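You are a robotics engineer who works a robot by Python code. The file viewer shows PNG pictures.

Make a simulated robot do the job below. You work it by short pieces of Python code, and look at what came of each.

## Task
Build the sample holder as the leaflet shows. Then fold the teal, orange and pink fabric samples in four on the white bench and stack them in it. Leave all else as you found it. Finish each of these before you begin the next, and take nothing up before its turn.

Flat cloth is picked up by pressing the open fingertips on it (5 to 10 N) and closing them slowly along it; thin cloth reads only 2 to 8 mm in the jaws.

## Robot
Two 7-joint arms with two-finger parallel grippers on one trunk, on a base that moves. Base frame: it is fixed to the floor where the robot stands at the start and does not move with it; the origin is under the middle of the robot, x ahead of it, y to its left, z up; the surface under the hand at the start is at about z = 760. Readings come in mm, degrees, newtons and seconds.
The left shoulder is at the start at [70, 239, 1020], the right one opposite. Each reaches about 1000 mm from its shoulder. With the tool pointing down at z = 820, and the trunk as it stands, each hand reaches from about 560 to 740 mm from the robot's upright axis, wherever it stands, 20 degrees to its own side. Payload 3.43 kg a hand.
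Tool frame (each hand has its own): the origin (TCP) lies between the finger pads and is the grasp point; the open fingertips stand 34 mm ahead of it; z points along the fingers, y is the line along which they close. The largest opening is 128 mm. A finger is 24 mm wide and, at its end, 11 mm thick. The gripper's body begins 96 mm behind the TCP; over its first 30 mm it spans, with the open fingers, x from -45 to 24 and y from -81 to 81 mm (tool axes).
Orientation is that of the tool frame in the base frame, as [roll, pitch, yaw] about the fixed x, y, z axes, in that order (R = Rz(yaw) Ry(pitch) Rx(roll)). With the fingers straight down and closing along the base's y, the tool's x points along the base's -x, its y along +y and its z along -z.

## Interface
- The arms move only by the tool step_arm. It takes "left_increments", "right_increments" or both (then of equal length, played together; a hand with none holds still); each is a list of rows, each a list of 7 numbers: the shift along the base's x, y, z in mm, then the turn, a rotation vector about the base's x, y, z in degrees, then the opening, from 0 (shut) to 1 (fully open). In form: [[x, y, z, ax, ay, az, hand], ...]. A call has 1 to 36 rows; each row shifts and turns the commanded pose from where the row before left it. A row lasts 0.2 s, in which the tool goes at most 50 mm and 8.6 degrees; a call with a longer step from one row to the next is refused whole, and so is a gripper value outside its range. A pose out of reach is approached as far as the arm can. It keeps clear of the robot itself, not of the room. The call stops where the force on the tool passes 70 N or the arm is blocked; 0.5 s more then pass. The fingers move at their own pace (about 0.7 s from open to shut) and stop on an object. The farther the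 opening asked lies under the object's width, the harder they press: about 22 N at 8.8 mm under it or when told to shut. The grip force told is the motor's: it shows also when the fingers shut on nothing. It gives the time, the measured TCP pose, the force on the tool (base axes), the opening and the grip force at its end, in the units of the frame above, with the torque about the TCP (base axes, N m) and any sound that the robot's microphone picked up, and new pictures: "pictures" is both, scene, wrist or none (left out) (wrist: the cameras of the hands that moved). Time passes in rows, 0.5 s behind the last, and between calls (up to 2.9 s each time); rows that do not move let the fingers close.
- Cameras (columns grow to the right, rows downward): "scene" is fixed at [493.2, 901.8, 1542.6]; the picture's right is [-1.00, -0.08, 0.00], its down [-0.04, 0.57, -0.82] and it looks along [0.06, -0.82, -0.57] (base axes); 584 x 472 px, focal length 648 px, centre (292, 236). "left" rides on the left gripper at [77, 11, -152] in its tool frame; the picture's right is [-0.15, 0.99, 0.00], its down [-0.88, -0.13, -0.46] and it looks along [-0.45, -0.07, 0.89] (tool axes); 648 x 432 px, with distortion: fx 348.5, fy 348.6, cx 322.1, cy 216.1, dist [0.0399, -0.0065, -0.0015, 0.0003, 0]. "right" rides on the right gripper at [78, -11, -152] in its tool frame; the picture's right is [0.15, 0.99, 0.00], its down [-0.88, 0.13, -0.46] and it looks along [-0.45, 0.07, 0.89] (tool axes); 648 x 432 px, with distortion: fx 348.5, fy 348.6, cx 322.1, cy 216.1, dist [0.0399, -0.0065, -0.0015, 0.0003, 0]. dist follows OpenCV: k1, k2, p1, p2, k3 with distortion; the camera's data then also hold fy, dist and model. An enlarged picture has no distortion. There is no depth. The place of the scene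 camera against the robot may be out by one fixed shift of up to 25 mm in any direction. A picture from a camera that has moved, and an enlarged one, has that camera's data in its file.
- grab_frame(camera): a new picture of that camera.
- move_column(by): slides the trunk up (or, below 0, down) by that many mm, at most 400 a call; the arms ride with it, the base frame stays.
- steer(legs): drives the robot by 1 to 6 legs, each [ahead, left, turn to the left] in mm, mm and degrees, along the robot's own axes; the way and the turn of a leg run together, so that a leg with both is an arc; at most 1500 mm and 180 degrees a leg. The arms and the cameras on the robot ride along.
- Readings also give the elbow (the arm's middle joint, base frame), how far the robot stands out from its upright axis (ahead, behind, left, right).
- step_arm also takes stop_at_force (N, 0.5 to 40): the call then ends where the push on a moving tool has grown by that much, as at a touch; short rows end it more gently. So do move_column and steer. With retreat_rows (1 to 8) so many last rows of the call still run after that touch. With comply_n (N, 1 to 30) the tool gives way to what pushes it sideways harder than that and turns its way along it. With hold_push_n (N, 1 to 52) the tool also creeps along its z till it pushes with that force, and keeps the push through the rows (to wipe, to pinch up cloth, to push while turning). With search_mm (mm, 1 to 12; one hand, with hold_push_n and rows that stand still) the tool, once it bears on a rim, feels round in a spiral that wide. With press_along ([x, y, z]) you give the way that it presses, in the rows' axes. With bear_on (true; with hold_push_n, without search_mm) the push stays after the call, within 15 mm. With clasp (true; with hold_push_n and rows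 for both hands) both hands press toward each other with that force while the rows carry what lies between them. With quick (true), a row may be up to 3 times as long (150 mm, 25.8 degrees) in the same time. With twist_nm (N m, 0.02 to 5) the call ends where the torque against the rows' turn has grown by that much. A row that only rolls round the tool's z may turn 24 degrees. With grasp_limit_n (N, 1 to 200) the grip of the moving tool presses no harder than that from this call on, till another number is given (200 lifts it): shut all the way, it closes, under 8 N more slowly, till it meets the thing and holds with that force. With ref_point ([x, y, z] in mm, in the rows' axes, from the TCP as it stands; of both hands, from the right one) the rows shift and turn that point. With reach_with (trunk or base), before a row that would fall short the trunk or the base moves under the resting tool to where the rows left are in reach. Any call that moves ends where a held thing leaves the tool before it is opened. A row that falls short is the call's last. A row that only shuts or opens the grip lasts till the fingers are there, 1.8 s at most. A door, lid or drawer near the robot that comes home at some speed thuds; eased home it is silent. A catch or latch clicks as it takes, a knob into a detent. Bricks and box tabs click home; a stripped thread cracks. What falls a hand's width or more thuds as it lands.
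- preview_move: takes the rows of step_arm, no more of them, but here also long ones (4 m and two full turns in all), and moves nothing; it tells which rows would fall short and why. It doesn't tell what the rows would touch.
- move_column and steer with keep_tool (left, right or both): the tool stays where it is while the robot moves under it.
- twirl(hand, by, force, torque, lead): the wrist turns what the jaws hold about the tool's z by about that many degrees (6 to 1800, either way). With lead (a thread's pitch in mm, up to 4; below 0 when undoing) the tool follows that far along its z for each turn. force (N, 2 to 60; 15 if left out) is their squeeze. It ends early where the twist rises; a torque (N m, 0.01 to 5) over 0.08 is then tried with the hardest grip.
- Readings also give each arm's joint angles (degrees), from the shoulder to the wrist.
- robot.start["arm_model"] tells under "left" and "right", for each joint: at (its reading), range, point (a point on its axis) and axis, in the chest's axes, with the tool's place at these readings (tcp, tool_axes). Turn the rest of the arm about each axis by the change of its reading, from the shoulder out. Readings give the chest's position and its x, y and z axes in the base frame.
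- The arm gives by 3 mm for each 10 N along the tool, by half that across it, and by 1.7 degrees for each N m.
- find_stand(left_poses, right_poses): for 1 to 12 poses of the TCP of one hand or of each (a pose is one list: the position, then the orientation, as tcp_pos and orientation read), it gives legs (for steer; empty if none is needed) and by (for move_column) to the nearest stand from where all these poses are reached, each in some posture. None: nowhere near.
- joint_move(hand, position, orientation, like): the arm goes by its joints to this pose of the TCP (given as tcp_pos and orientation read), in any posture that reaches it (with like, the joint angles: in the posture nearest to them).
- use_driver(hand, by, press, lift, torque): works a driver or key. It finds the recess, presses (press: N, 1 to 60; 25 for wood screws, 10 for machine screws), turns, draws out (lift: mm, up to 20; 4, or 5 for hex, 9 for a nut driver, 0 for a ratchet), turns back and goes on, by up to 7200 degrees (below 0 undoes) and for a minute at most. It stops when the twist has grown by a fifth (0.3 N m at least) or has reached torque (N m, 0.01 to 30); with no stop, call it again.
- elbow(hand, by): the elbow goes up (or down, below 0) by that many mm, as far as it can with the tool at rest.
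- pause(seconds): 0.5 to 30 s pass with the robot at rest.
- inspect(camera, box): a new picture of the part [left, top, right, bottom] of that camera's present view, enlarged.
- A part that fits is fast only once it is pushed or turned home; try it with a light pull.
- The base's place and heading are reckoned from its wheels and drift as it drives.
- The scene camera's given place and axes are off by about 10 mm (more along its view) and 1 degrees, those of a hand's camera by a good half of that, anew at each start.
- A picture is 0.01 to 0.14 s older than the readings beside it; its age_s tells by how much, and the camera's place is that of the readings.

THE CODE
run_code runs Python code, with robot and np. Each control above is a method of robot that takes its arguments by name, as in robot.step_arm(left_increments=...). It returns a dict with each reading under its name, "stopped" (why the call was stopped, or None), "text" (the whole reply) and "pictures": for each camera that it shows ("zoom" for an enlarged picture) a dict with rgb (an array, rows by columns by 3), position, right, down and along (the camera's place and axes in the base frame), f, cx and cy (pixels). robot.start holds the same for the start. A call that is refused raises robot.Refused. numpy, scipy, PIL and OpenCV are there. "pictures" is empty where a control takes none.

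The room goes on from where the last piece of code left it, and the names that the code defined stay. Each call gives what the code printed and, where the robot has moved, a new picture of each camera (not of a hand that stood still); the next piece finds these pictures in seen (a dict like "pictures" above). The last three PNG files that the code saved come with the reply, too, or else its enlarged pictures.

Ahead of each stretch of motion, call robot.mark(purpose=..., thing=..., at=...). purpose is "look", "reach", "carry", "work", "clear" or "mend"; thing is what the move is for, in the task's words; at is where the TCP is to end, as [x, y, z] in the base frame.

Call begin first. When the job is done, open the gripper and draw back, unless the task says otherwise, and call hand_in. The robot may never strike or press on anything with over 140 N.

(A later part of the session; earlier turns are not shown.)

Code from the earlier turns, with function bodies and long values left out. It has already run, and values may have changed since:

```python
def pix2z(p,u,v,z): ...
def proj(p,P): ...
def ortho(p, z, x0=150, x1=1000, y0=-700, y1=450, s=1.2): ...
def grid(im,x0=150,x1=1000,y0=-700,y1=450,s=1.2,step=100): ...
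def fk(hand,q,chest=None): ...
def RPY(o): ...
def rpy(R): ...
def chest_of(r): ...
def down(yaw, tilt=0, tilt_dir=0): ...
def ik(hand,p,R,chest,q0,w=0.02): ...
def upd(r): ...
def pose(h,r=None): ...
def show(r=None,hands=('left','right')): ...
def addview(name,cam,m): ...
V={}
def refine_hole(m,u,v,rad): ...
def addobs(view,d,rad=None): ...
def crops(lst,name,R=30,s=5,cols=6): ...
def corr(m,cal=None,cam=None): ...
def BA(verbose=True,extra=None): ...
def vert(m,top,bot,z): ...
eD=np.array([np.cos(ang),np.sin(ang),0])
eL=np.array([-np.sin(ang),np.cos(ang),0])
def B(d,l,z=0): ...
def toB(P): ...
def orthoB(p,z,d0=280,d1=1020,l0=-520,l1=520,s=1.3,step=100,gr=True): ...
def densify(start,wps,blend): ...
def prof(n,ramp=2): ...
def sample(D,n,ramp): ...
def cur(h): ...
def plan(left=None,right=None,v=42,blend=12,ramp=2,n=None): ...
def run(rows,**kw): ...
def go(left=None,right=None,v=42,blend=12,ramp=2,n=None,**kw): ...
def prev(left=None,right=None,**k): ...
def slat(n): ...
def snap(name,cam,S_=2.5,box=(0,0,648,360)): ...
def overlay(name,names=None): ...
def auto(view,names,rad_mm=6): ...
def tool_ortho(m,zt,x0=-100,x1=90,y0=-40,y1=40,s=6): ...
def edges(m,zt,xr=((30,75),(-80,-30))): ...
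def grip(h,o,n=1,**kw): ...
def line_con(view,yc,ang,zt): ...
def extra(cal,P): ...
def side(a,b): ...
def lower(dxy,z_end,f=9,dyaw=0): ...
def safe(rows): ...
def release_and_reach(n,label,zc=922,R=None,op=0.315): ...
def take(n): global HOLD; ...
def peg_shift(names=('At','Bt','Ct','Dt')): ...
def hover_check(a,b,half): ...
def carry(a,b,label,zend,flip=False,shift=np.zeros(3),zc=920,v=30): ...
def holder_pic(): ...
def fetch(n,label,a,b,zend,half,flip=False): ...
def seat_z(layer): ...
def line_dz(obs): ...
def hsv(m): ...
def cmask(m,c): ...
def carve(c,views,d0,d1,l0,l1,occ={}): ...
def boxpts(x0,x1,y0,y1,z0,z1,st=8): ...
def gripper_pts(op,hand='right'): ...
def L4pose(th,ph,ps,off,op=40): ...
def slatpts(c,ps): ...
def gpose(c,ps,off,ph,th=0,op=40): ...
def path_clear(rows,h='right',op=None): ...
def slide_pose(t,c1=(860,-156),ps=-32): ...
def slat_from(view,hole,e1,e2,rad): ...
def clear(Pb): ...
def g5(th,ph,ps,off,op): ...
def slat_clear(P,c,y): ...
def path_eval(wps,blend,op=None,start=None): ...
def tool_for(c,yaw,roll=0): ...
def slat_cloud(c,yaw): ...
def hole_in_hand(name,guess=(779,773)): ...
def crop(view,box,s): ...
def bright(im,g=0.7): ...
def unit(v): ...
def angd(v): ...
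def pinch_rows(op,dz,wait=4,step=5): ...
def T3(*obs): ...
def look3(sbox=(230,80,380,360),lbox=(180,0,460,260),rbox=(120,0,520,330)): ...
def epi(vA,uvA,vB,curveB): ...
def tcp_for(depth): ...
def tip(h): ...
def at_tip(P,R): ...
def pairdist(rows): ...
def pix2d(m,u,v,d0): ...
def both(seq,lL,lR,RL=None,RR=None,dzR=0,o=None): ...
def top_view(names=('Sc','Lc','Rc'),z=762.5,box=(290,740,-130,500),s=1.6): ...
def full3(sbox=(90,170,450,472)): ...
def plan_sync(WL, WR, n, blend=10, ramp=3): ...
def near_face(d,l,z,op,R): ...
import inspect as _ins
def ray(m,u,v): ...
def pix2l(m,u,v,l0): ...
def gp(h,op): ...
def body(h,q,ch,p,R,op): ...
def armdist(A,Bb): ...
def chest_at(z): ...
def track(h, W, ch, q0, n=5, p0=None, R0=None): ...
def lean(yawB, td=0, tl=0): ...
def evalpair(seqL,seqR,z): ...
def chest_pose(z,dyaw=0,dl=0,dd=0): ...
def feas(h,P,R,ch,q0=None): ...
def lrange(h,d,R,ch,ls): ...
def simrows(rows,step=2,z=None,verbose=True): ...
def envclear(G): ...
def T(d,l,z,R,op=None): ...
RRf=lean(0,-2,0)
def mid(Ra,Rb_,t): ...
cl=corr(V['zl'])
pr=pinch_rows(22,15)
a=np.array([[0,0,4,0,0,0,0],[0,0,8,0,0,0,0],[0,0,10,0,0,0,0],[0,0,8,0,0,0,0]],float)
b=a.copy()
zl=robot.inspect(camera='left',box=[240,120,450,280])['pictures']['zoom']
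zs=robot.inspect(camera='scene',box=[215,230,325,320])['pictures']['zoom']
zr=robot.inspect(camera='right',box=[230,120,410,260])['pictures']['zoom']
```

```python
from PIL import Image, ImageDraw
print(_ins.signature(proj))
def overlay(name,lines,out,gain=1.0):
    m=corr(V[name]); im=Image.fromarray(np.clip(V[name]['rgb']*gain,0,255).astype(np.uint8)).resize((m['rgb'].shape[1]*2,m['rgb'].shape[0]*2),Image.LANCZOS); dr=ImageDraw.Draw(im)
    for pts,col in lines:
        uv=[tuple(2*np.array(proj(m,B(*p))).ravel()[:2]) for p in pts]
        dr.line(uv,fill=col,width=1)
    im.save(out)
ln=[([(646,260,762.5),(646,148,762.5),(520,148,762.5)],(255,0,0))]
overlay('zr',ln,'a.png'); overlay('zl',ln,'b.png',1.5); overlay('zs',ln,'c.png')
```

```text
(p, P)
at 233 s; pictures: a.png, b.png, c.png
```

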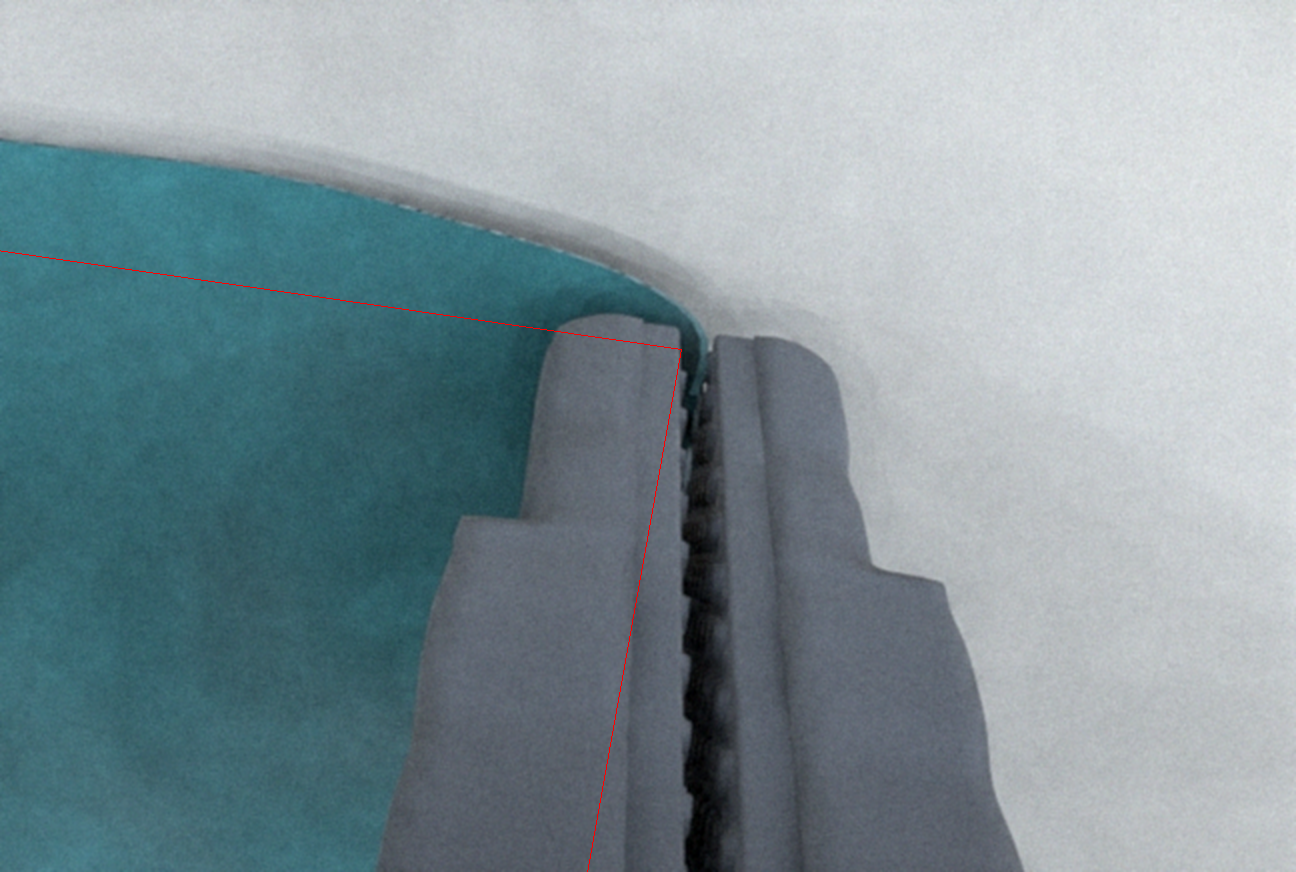

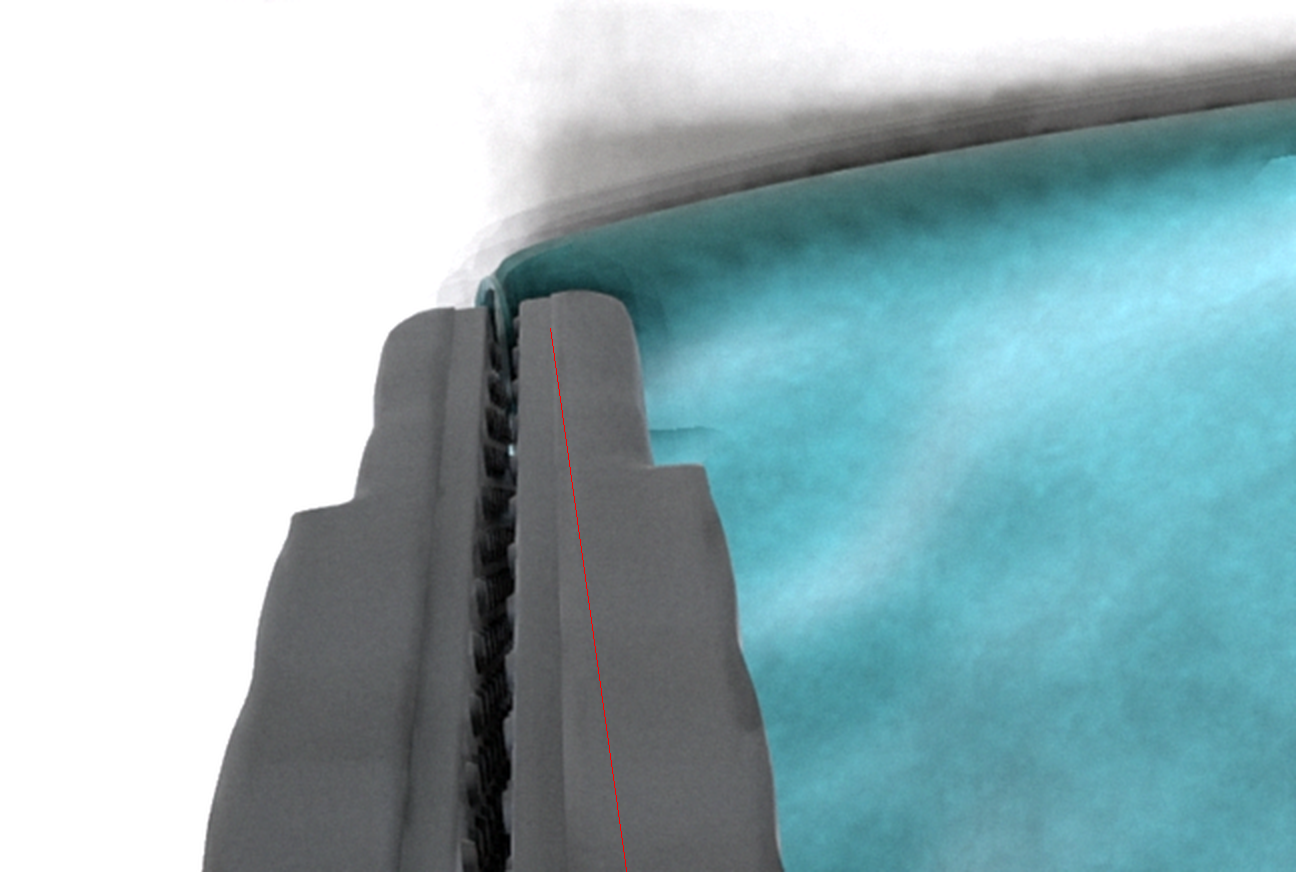

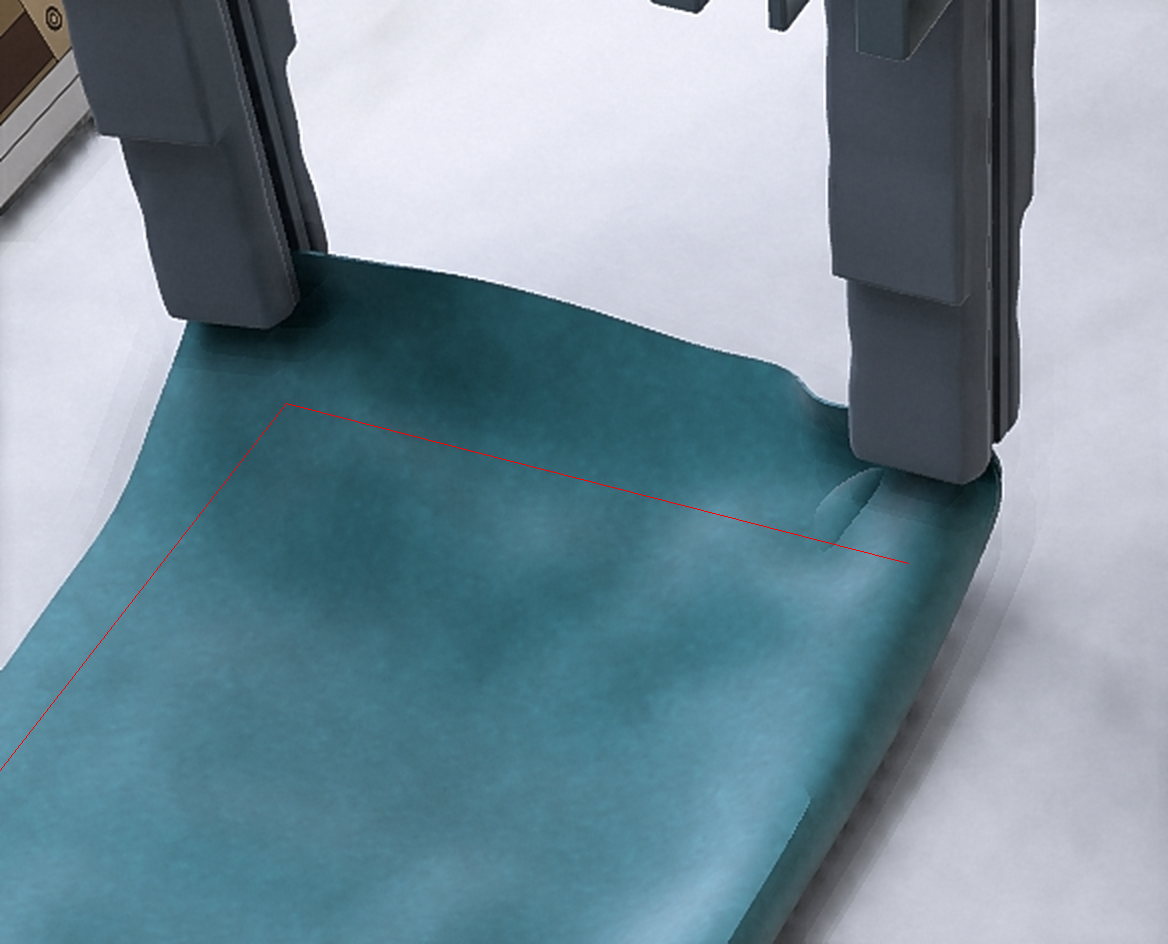

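```python
def LRw(l,z,t,dl=3.5,dzL=1.5):
    RL=mid(lean(180,0,0),lean(180,-18,20),t); RR=mid(lean(0,9,0),lean(0,-6,-12),t)
    return T(516.5,l,z+dzL,RL),T(651.5,l+dl,z,RR)
seq=[(120,788,0),(100,792,0.05),(112,830,0.15),(160,868,0.35),(225,880,0.55)]
W=[LRw(*s) for s in seq]
rows=plan_sync([w[0] for w in W],[w[1] for w in W],16,blend=8,ramp=2)
simrows(rows)
if safe(rows):
    run(rows); show(); print(np.round(toB(tip('left')),1),np.round(toB(tip('right')),1))
```

```text
rows 16 armdist [np.float64(53.0), 0, array([61., 74., 53., 63.])] ik err {'left': np.float64(0.0), 'right': np.float64(0.0)} env {'left': 172, 'right': 41} q end {'left': [84, 29, -103, 109, 76, -63, 65], 'right': [78, 13, -89, 73, -99, 79, 79]}
t 237.5 stopped None chest z 1273.7
  left [558.6, 47.5, 914.6] [-168.5, 8.8, 163.0] F [1.1, -0.4, -0.4] T [0.03, 0.22, -0.08] open 1.8 grip 7.9 q [83.8, 29.4, -102.4, 109.7, 75.8, -63.3, 65.4] el [456.0, 422.0, 1225.0]
  right [689.6, -5.5, 913.7] [-173.3, 0.9, -19.7] F [-5.4, -1.3, -3.6] T [0.19, -0.96, -0.19] open 1.6 grip 22.2 q [77.6, 13.6, -88.3, 73.7, -99.4, 78.9, 79.8] el [484.0, -308.9, 1184.0]
[516.1 224.7 881.7] [651.4 229.  879.9]
at 238 s; pictures: scene, right, left
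```

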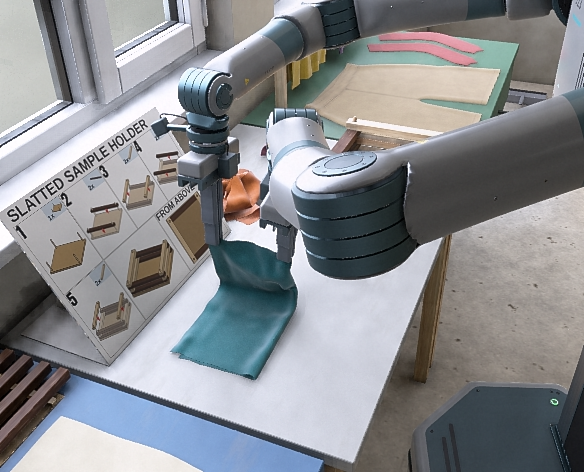

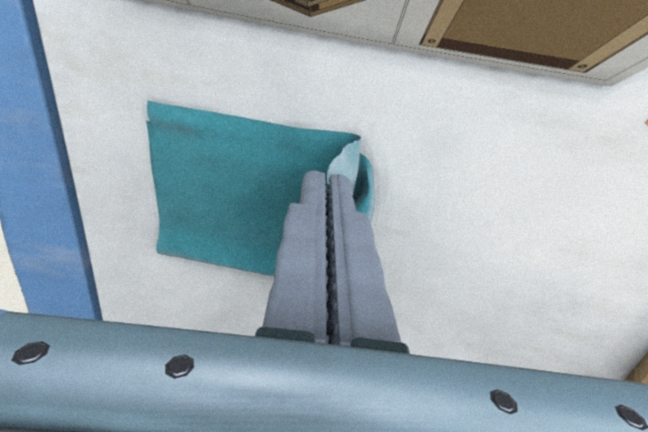

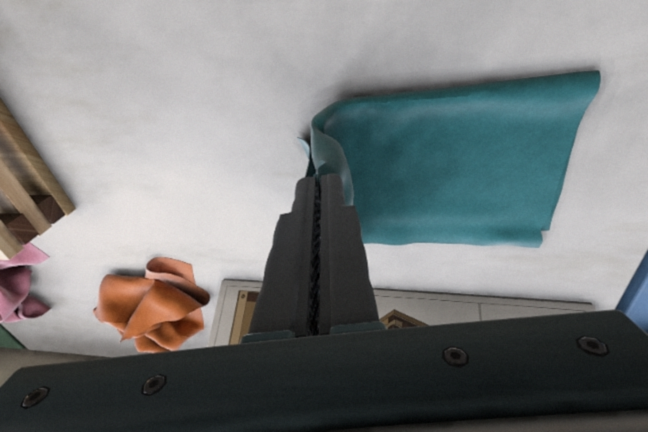

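```python
zr=robot.inspect(camera='right',box=[130,80,400,280])['pictures']['zoom']; addview('zr','right',zr)
zl=robot.inspect(camera='left',box=[270,40,620,270])['pictures']['zoom']; addview('zl','left',zl)
zs=robot.inspect(camera='scene',box=[150,220,340,390])['pictures']['zoom']; addview('zs','scene',zs)
```

```text
at 238 s; pictures: 1219_zoom.png, 1220_zoom.png, 1221_zoom.png
```

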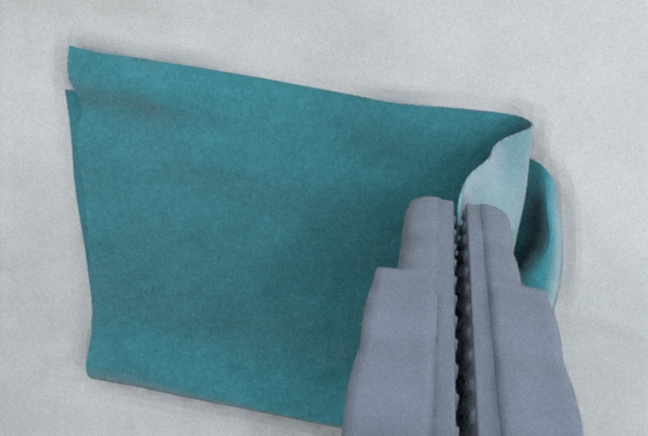

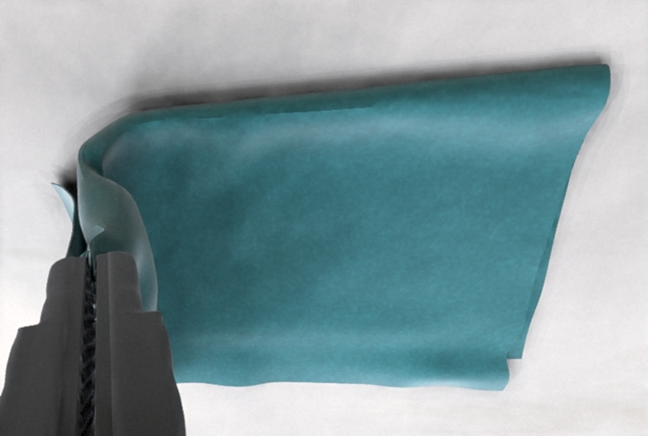

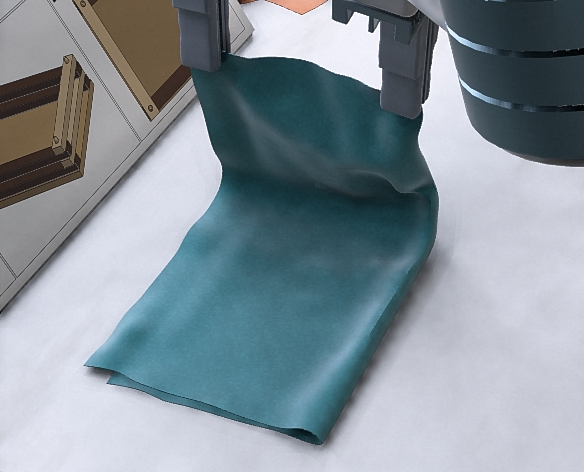

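```python
print('top far corner');T3(('zr',68,46),('zl',503,390),('zs',83,365))
print('bottom far corner');T3(('zr',65,90),('zl',522,358),('zs',107,382))
print('near corner');T3(('zr',87,377),('zl',609,66),('zs',321,444))
cl=corr(V['zl']); cr=corr(V['zr'])
print([np.round(toB(pix2z(cl,52,183,z)),1).tolist() for z in (763,780,800,820)])
print([np.round(toB(pix2z(cr,*uv,765)),1).tolist() for uv in [(400,100),(531,125),(533,158),(560,250),(340,425)]])
print([np.round(toB(pix2z(cl,*uv,765)),1).tolist() for uv in [(375,88),(135,112),(80,150)]])
```

```text
top far corner
[654.3 398.5 766.4] err [0.3 0.3 0.3]
bottom far corner
[635.3 403.3 763.7] err [0.4 0.5 0.2]
near corner
[494.6 401.2 766.3] err [1.5 1.5 1. ]
[[533.3, 178.9, 763.0], [525.9, 184.2, 780.0], [517.1, 190.5, 800.0], [508.3, 196.8, 820.0]]
[[655.6, 264.7, 765.0], [655.0, 212.9, 765.0], [642.3, 209.6, 765.0], [605.9, 191.0, 765.0], [494.2, 275.5, 765.0]]
[[497.9, 319.3, 765.0], [501.3, 222.2, 765.0], [517.0, 195.4, 765.0]]
at 238 s; pictures: none, as the robot has not moved
```

```python
RLe=lean(180,-18,20); RRe=lean(0,-6,-12); RL1=pose('left')[1]; RR1=pose('right')[1]
WL=[T(513,300,866,mid(RL1,RLe,0.45)),T(509,365,822,mid(RL1,RLe,0.85)),T(507,393,786,RLe)]
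WR=[T(649,298,862,mid(RR1,RRe,0.45)),T(647,360,814,mid(RR1,RRe,0.85)),T(646,388,775,RRe)]
rows=plan_sync(WL,WR,12,blend=8,ramp=2)
simrows(rows)
if safe(rows):
    run(rows); print(np.round(toB(tip('left')),1),np.round(toB(tip('right')),1))
    zr=robot.inspect(camera='right',box=[230,100,530,300])['pictures']['zoom']; addview('zr','right',zr)
    zs=robot.inspect(camera='scene',box=[150,260,340,400])['pictures']['zoom']; addview('zs','scene',zs)
    show()
```

```text
rows 12 armdist [np.float64(65.0), 0, array([104.,  97.,  95.,  65.])] ik err {'left': np.float64(0.0), 'right': np.float64(0.0)} env {'left': 191, 'right': 70} q end {'left': [72, 49, -103, 98, 82, -41, 33], 'right': [69, -12, -90, 36, -106, 63, 70]}
[507.2 393.6 786.5] [646.8 387.8 774.7]
t 241.3 stopped None chest z 1274.0
  left [603.6, 215.5, 817.0] [-159.3, 16.4, 166.5] F [0.5, -0.6, -0.3] T [0.03, 0.1, -0.09] open 1.9 grip 8.2 q [72.6, 49.0, -103.4, 99.4, 80.5, -40.8, 34.3] el [359.0, 542.0, 1176.0]
  right [733.6, 144.4, 807.8] [-168.3, -5.8, -20.6] F [-4.9, -0.9, -3.1] T [0.12, -0.95, -0.2] open 1.6 grip 22.3 q [69.6, -11.3, -90.6, 36.9, -106.9, 63.0, 70.8] el [458.0, -123.0, 1130.0]
at 241 s; pictures: scene, right, left, 1224_zoom.png, 1225_zoom.png
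```

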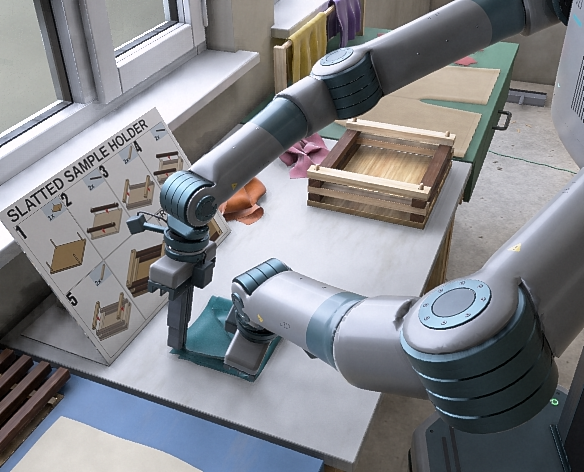

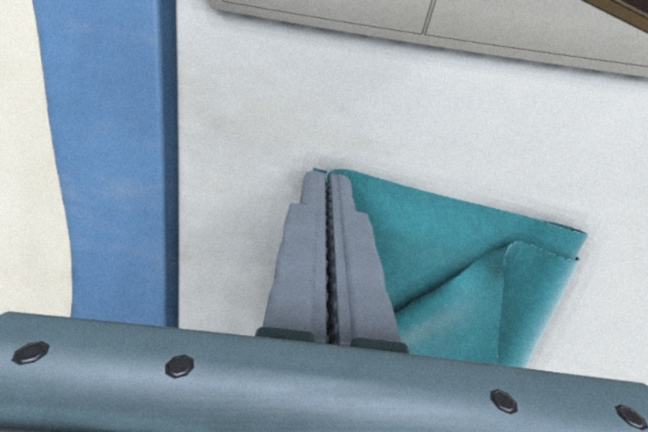

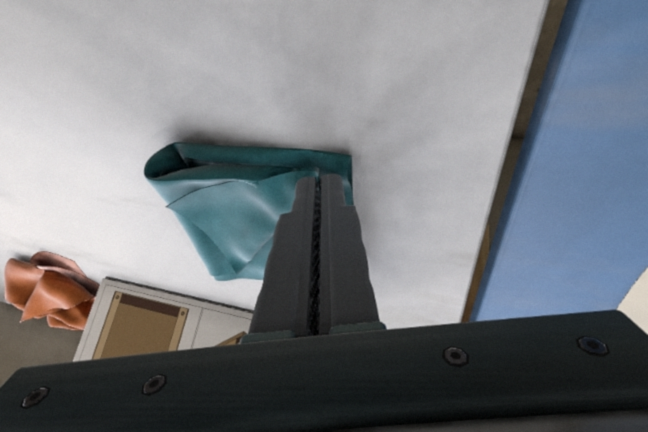

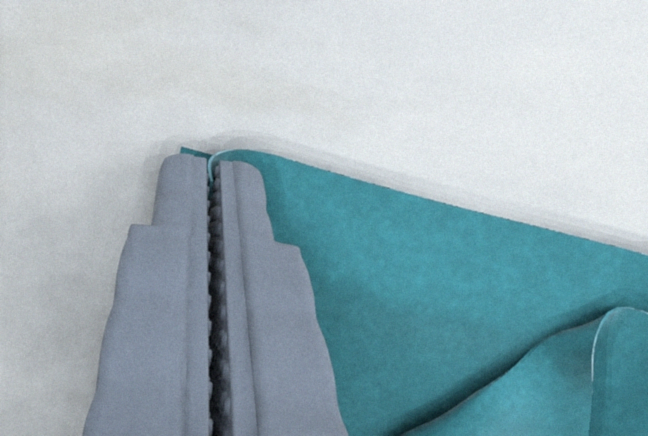

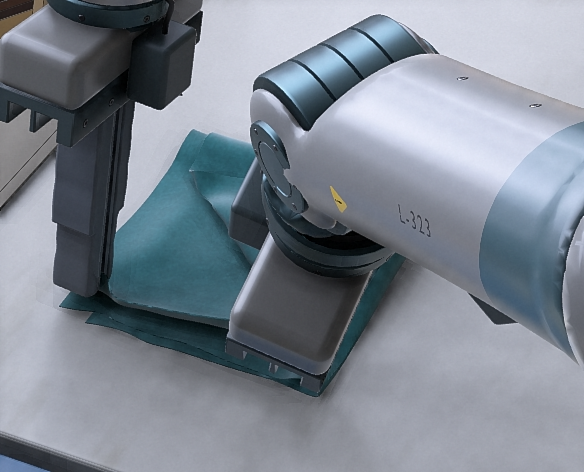

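```python
RRe2=lean(0,-6,-15)
grip('right',10/128)
W=[T(647,400,774,RRe,12),T(648,413,774,RRe2,12),T(645,408,800,RRe2,14),T(620,350,835,lean(0,0,-8),20),T(600,300,840,lean(0,0,0),20)]
rows=plan(right=W,v=22,blend=5,ramp=1)
simrows(rows)
if safe(rows):
    robot.mark(purpose='mend',thing='teal fabric sample (loose outer corner)',at=T(540,255,780,RRf)[0].tolist())
    run(rows); show(hands=('right',)); print(np.round(toB(tip('right')),1))
```

```text
rows 9 armdist [np.float64(72.0), 0, array([145., 138., 112.,  72.])] ik err {'left': 0, 'right': np.float64(0.0)} env {'left': 191, 'right': 68} q end {'left': [73, 49, -103, 99, 80, -41, 34], 'right': [76, -1, -92, 61, -102, 81, 82]}
t 244.3 stopped None chest z 1274.0
  right [664.4, 81.4, 874.6] [179.9, -0.5, -19.9] F [-5.5, -0.3, -3.5] T [-0.02, -0.98, -0.09] open 19.4 grip 0.0 q [75.8, -0.2, -92.1, 63.1, -102.6, 81.7, 84.4] el [485.0, -205.0, 1168.0]
[599.4 298.5 840.6]
at 244 s; pictures: scene, right
```

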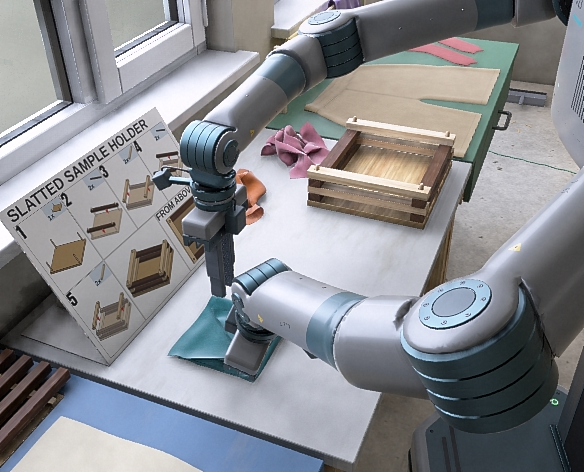

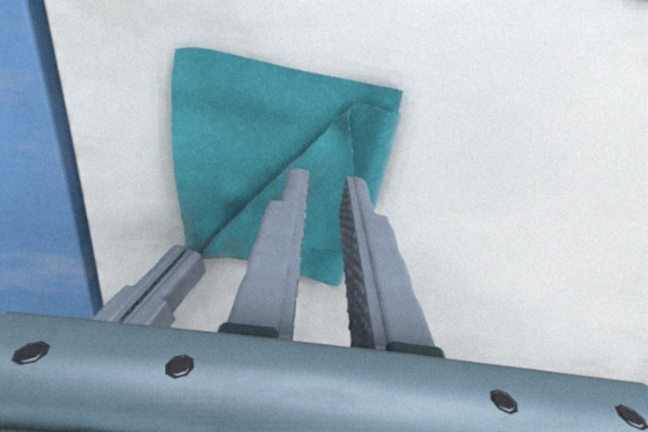

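```python
zr=robot.inspect(camera='right',box=[170,100,470,330])['pictures']['zoom']; addview('zr','right',zr)
zl=robot.inspect(camera='left',box=[130,125,370,295])['pictures']['zoom']; addview('zl','left',zl)
zs=robot.inspect(camera='scene',box=[155,275,305,395])['pictures']['zoom']; addview('zs','scene',zs)
```

```text
at 244 s; pictures: 1231_zoom.png, 1232_zoom.png, 1233_zoom.png
```

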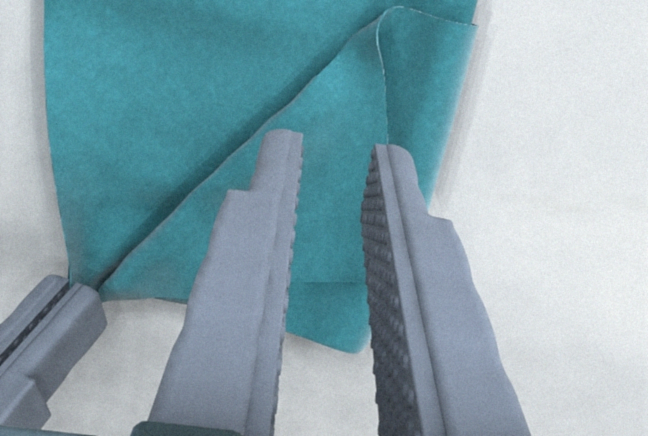

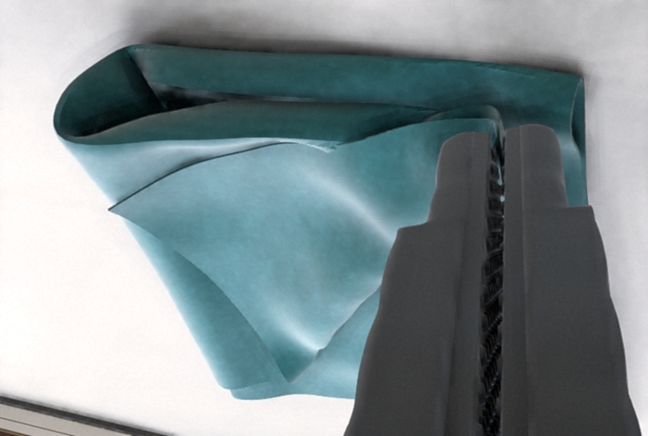

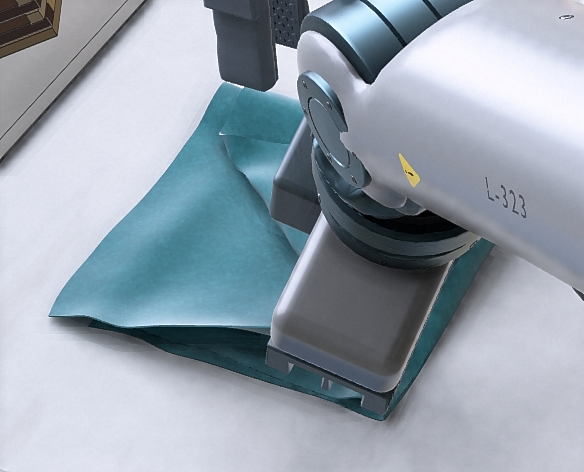

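```python
cl=corr(V['zl']); cr=corr(V['zr']); cs=corr(V['zs'])
for z in (780,790,800,810):
    P=pix2z(cl,108,209,z); print(z,np.round(toB(P),1),np.round(proj(cr,P),0),np.round(proj(cs,P),0))
print('diag far end');T3(('zr',380,18),('zl',290,382),('zs',221,133))
print('roll near');T3(('zr',358,351),('zl',58,135))
print('far crease');T3(('zr',475,24),('zl',225,388),('zs',240,88))
print('far-left top corner',[np.round(toB(pix2z(cs,49,316,z)),1).tolist() for z in (766,770,774)])
sr=seen['right']
ze=robot.inspect(camera='right',box=[150,20,430,200])['pictures']['zoom']; addview('ze','right',ze)
```

```text
780 [545.5 257.8 780. ] [411. 248.] [424. 136.]
790 [534.  271.3 790. ] [376. 280.] [433. 144.]
800 [522.5 284.8 800. ] [339. 313.] [443. 153.]
810 [511.1 298.3 810. ] [301. 347.] [453. 162.]
diag far end
[634.9 286.8 774.7] err [0.4 1.2 1.1]
roll near
[502.4 274.6 795.1] err [1.4 1.4]
far crease
[640.1 256.5 778.4] err [4.1 2.9 1.2]
far-left top corner [[652.8, 408.0, 766.0], [650.2, 411.2, 770.0], [647.6, 414.4, 774.0]]
at 244 s; pictures: 1234_zoom.png
```

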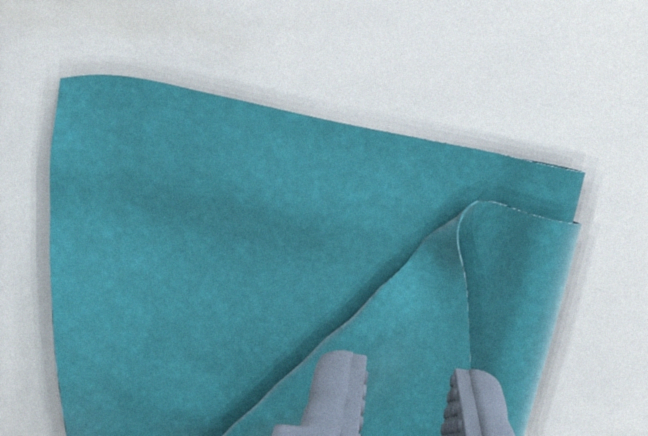

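```python
za=robot.inspect(camera='left',box=[140,150,260,240])['pictures']['zoom']; addview('za','left',za)
zb=robot.inspect(camera='right',box=[280,190,400,300])['pictures']['zoom']; addview('zb','right',zb)
def up(name,out,g=1.0,gam=1.0):
    a=V[name]['rgb'].astype(float); a=255*(np.clip(a*g/255,0,1))**gam
    Image.fromarray(a.astype(np.uint8)).resize((a.shape[1]*2,a.shape[0]*2),Image.LANCZOS).save(out)
up('za','a.png',1.1,0.8); up('zb','b.png',1.1,1.0)
```

```text
at 244 s; pictures: a.png, b.png
```

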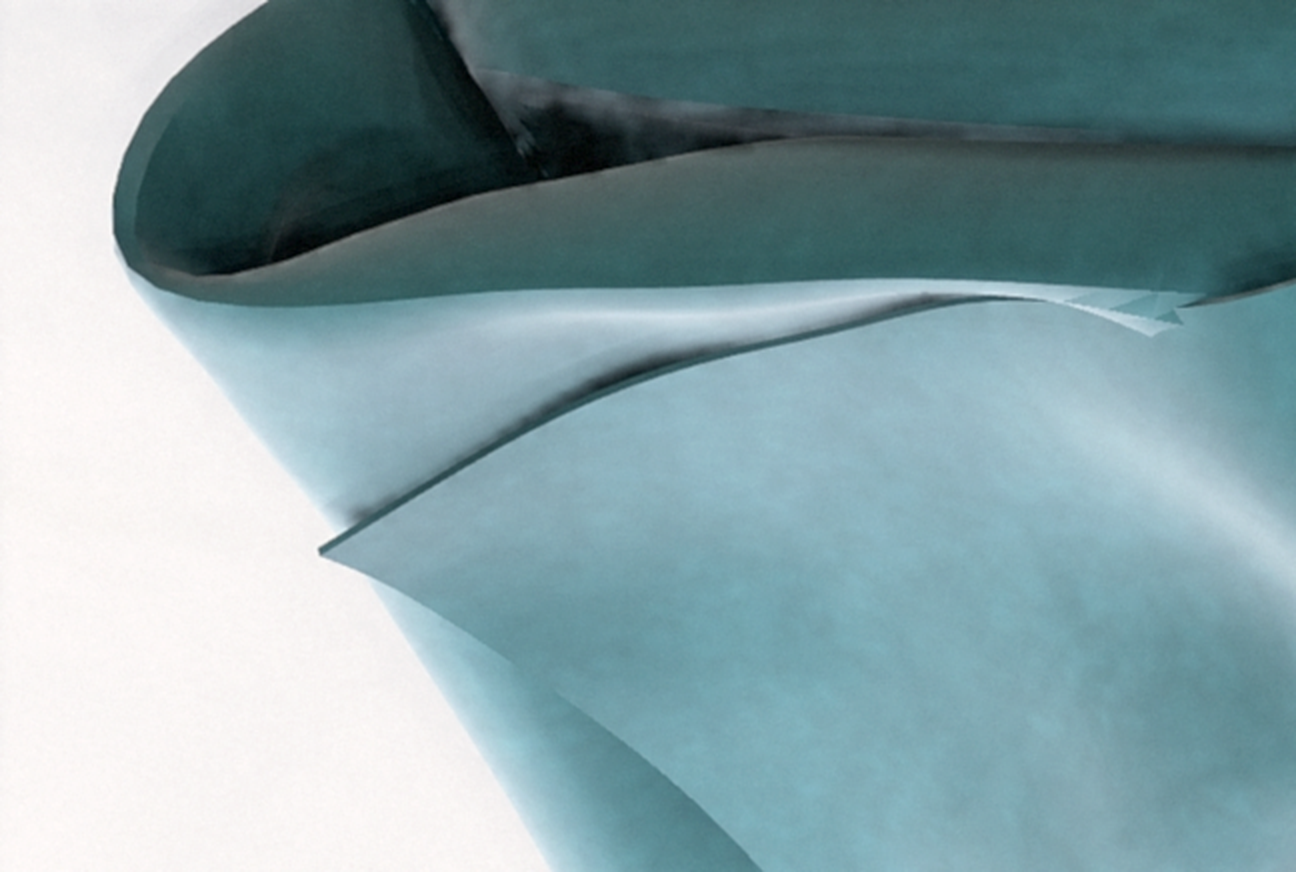

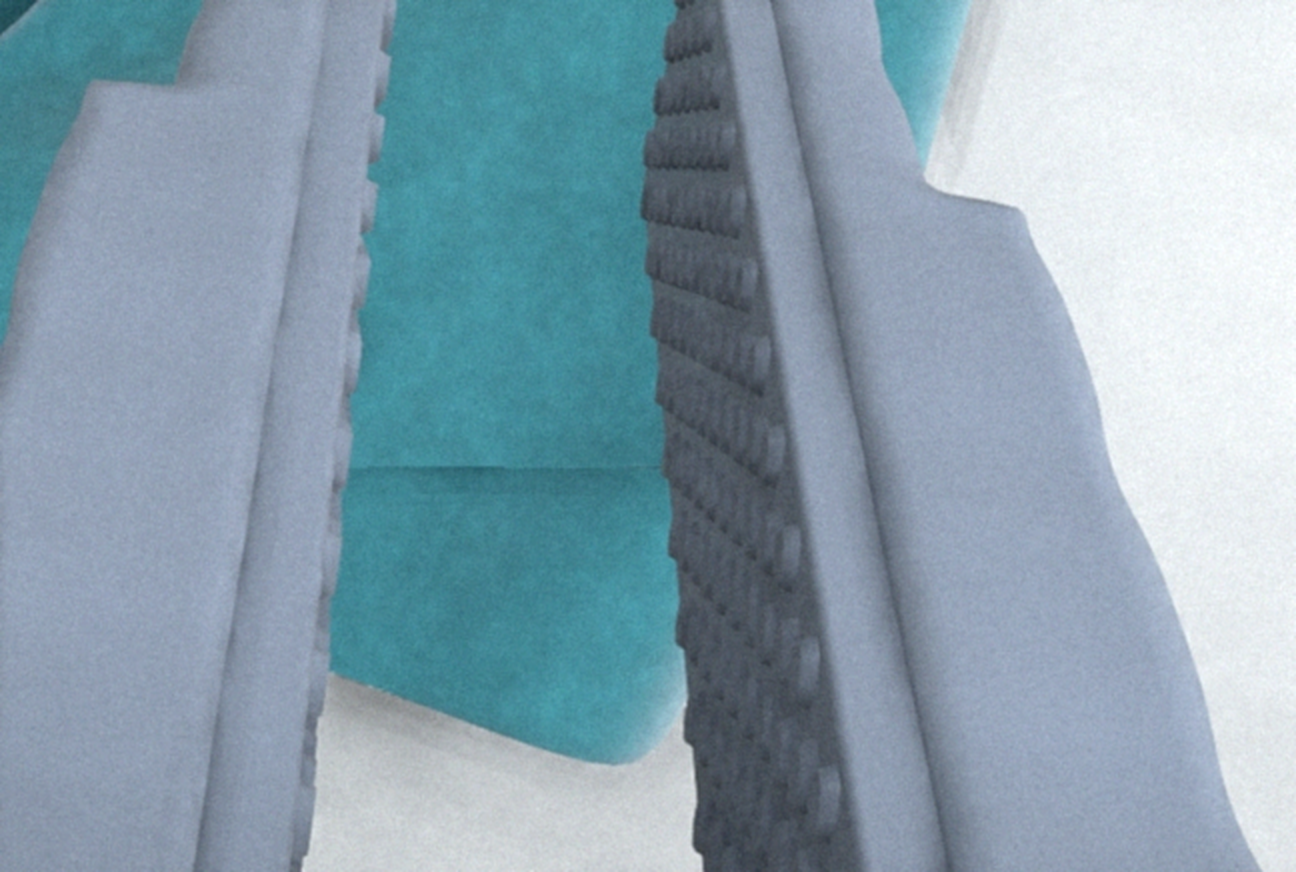

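```python
cb=corr(V['zb']); ca=corr(V['za'])
for uv in [(160,276),(250,222),(320,185),(400,167),(480,148)]:
    out=[]
    for z in (780,785,790,795):
        P=pix2z(ca,*uv,z); out.append((np.round(toB(P),1).tolist(),np.round(proj(cb,P),0).tolist()))
    print(uv,out)
RRc=lean(-65,0,0)
rows=plan(right=[T(560,285,830,lean(-40,0,0),20),T(532,278,812,RRc,20)],v=22,blend=8,ramp=2)
simrows(rows,step=1)
if safe(rows):
    run(rows); show(hands=('right',)); print(np.round(toB(tip('right')),1))
    zr=robot.inspect(camera='right',box=[240,110,420,250])['pictures']['zoom']; addview('zr','right',zr)
    zl=robot.inspect(camera='left',box=[130,140,280,250])['pictures']['zoom']; addview('zl','left',zl)
```

```text
(160, 276) [([546.0, 257.6, 780.0], [428.0, 160.0]), ([540.2, 264.3, 785.0], [392.0, 193.0]), ([534.5, 271.1, 790.0], [354.0, 227.0]), ([528.7, 277.9, 795.0], [317.0, 261.0])]
(250, 222) [([530.8, 282.7, 780.0], [292.0, 210.0]), ([525.5, 288.6, 785.0], [260.0, 241.0]), ([520.3, 294.5, 790.0], [227.0, 273.0]), ([515.0, 300.5, 795.0], [193.0, 305.0])]
(320, 185) [([521.2, 299.6, 780.0], [204.0, 239.0]), ([516.3, 305.0, 785.0], [174.0, 269.0]), ([511.4, 310.3, 790.0], [143.0, 300.0]), ([506.5, 315.6, 795.0], [112.0, 331.0])]
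(400, 167) [([515.9, 315.3, 780.0], [125.0, 251.0]), ([511.2, 320.1, 785.0], [98.0, 281.0]), ([506.4, 324.9, 790.0], [69.0, 311.0]), ([501.7, 329.7, 795.0], [40.0, 342.0])]
(480, 148) [([510.8, 330.0, 780.0], [52.0, 263.0]), ([506.2, 334.3, 785.0], [27.0, 292.0]), ([501.6, 338.6, 790.0], [0.0, 322.0]), ([497.1, 342.9, 795.0], [-27.0, 353.0])]
rows 17 armdist [np.float64(61.0), 15, array([141., 132., 118.,  61.])] ik err {'left': 0, 'right': np.float64(0.0)} env {'left': 191, 'right': 145} q end {'left': [73, 49, -103, 99, 80, -41, 34], 'right': [69, 3, -89, 77, -110, 85, 159]}
t 248.9 stopped None chest z 1274.0
  right [594.9, 85.8, 845.4] [-180.0, 0.2, -84.3] F [-4.2, 0.2, -2.9] T [-0.11, -0.75, -0.07] open 19.4 grip 0.0 q [69.5, 3.2, -89.3, 77.2, -110.1, 84.8, 159.0] el [472.0, -231.0, 1124.0]
[532.1 279.6 811.4]
at 249 s; pictures: scene, right, 1239_zoom.png, 1240_zoom.png
```

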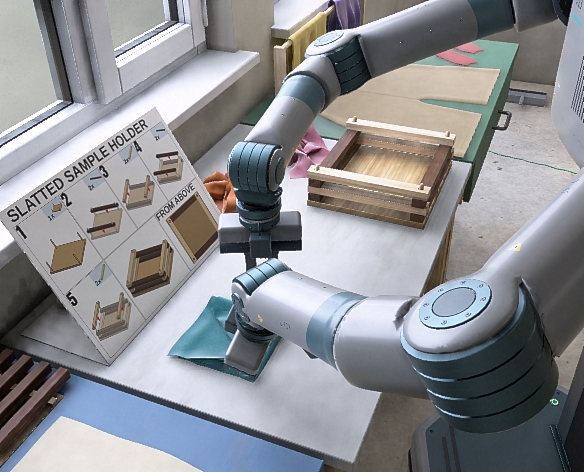

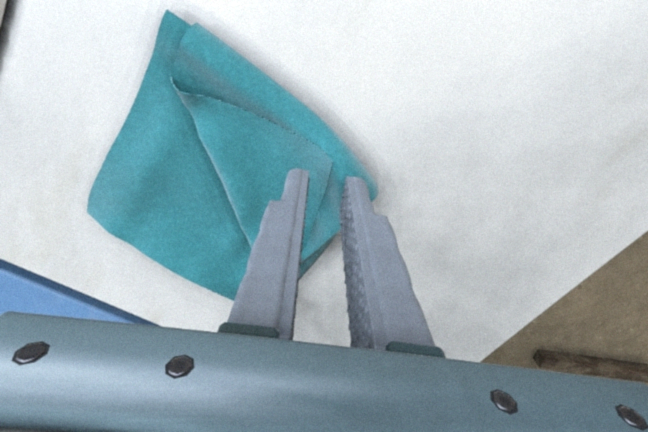

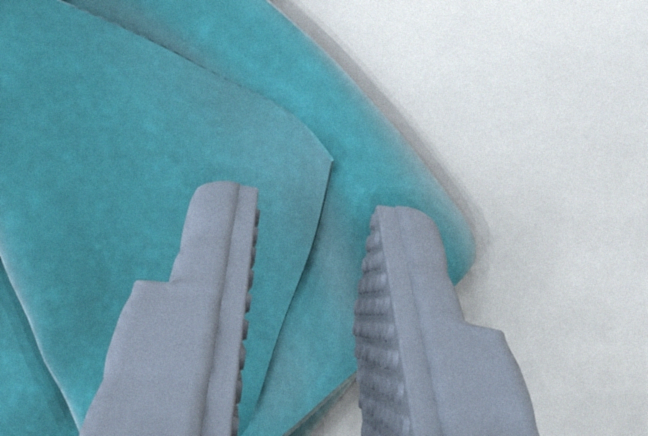

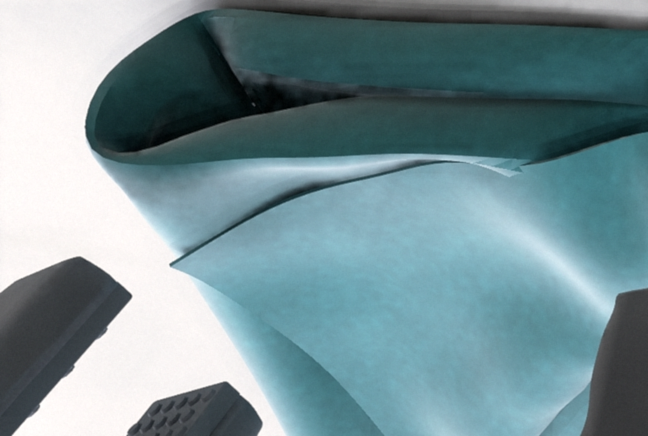

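```python
T3(('zr',333,161),('zl',170,265))
cr=corr(V['zr']); cl=corr(V['zl'])
for uv in [(320,220),(298,285),(272,360),(253,420)]:
    out=[]
    for z in (778,782,786,790):
        P=pix2z(cr,*uv,z); out.append((np.round(toB(P),1).tolist(),np.round(proj(cl,P),0).tolist()))
    print(uv,out)
for uv in [(305,122),(250,88),(150,38)]: print(uv,np.round(toB(pix2z(cr,*uv,788)),1))
for uv in [(470,235),(400,135),(300,20)]: print(uv,np.round(toB(pix2z(cr,*uv,775)),1))
```

```text
[534.3 270.  789.6] err [0.8 0.8]
(320, 220) [([526.2, 284.6, 778.0], [249.0, 196.0]), ([527.1, 283.4, 782.0], [233.0, 214.0]), ([528.0, 282.1, 786.0], [217.0, 231.0]), ([529.0, 280.8, 790.0], [201.0, 249.0])]
(298, 285) [([521.7, 299.7, 778.0], [309.0, 185.0]), ([522.7, 298.2, 782.0], [292.0, 203.0]), ([523.7, 296.6, 786.0], [274.0, 222.0]), ([524.7, 295.1, 790.0], [257.0, 240.0])]
(272, 360) [([516.2, 318.4, 778.0], [388.0, 171.0]), ([517.3, 316.5, 782.0], [370.0, 190.0]), ([518.4, 314.6, 786.0], [351.0, 209.0]), ([519.5, 312.7, 790.0], [331.0, 229.0])]
(253, 420) [([511.2, 334.1, 778.0], [460.0, 157.0]), ([512.4, 331.9, 782.0], [439.0, 177.0]), ([513.6, 329.7, 786.0], [419.0, 197.0]), ([514.8, 327.5, 790.0], [398.0, 217.0])]
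(305, 122) [542.2 266.4 788. ]
(250, 88) [554.5 266.8 788. ]
(150, 38) [575.  269.2 788. ]
(470, 235) [496.9 270.5 775. ]
(400, 135) [522.4 261.  775. ]
(300, 20) [552.3 253.2 775. ]
at 249 s; pictures: none, as the robot has not moved
```

```python
RRc=lean(-67,0,0)
go(right=[T(533.5,281,796,RRc,18),T(533.5,281,772,RRc,18)],v=10,blend=3,ramp=1)
show(hands=('right',)); print(np.round(toB(tip('right')),1))
zr=robot.inspect(camera='right',box=[255,125,405,235])['pictures']['zoom']; addview('zr','right',zr)
zl=robot.inspect(camera='left',box=[130,120,310,250])['pictures']['zoom']; addview('zl','left',zl)
```

```text
t 250.6 stopped None chest z 1274.0
  right [597.0, 86.4, 805.3] [179.8, 0.0, -86.4] F [-4.2, 0.4, -2.4] T [-0.15, -0.73, -0.05] open 18.4 grip 0.0 q [66.5, 2.0, -90.4, 72.7, -112.2, 81.9, 158.7] el [464.0, -222.0, 1103.0]
[533.8 280.7 771.3]
at 251 s; pictures: scene, right, 1243_zoom.png, 1244_zoom.png
```

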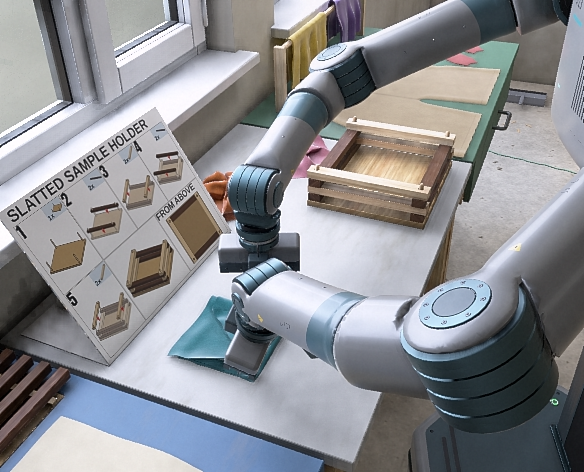

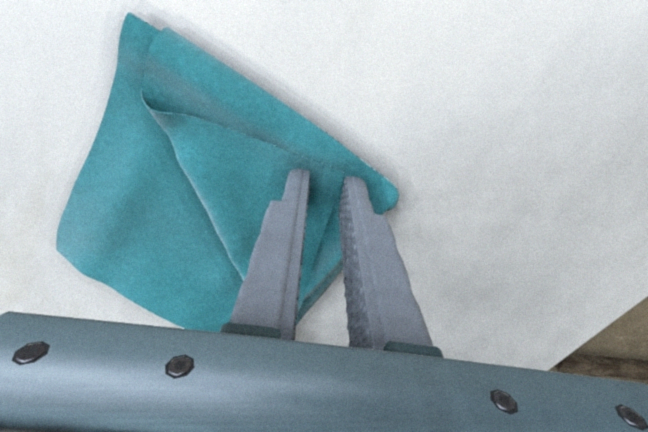

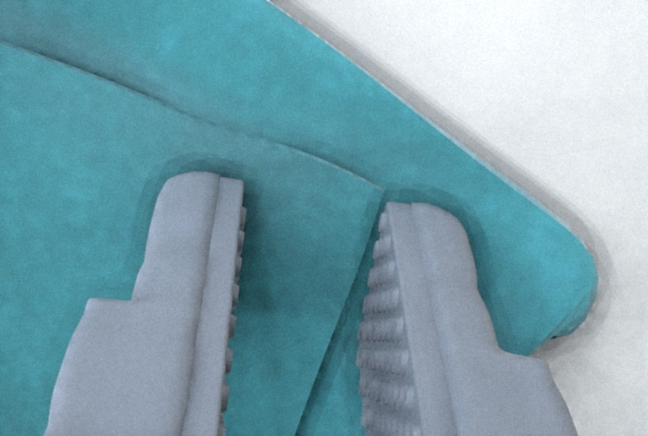

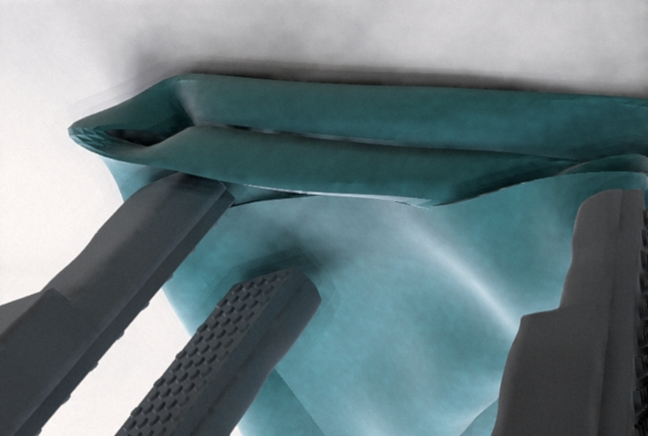

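```python
nrm=eD*np.cos(np.radians(23))+eL*np.sin(np.radians(23))
ops=[18,18,18,18,14,10,6,2,0,0,0]
pr=np.zeros((len(ops),7)); pr[:,6]=np.array(ops)/128; pr[0,2]=-3
for i in range(4,8): pr[i,:3]=-nrm*2.0
r=run({'right':pr},hold_push_n=5)
show(hands=('right',)); print(np.round(toB(tip('right')),1))
zr=robot.inspect(camera='right',box=[255,125,405,235])['pictures']['zoom']; addview('zr','right',zr)
zl=robot.inspect(camera='left',box=[130,120,310,250])['pictures']['zoom']; addview('zl','left',zl)
```

```text
t 257.7 stopped None chest z 1274.1
  right [589.5, 87.3, 798.3] [-179.6, -0.2, -86.3] F [-1.4, 0.8, 4.7] T [-0.18, -0.7, -0.06] open 5.0 grip 2.3 q [65.9, 2.1, -91.1, 73.9, -113.4, 81.6, 160.0] el [462.0, -223.0, 1098.0]
[526.8 279.1 764.3]
at 258 s; pictures: scene, right, 1247_zoom.png, 1248_zoom.png
```

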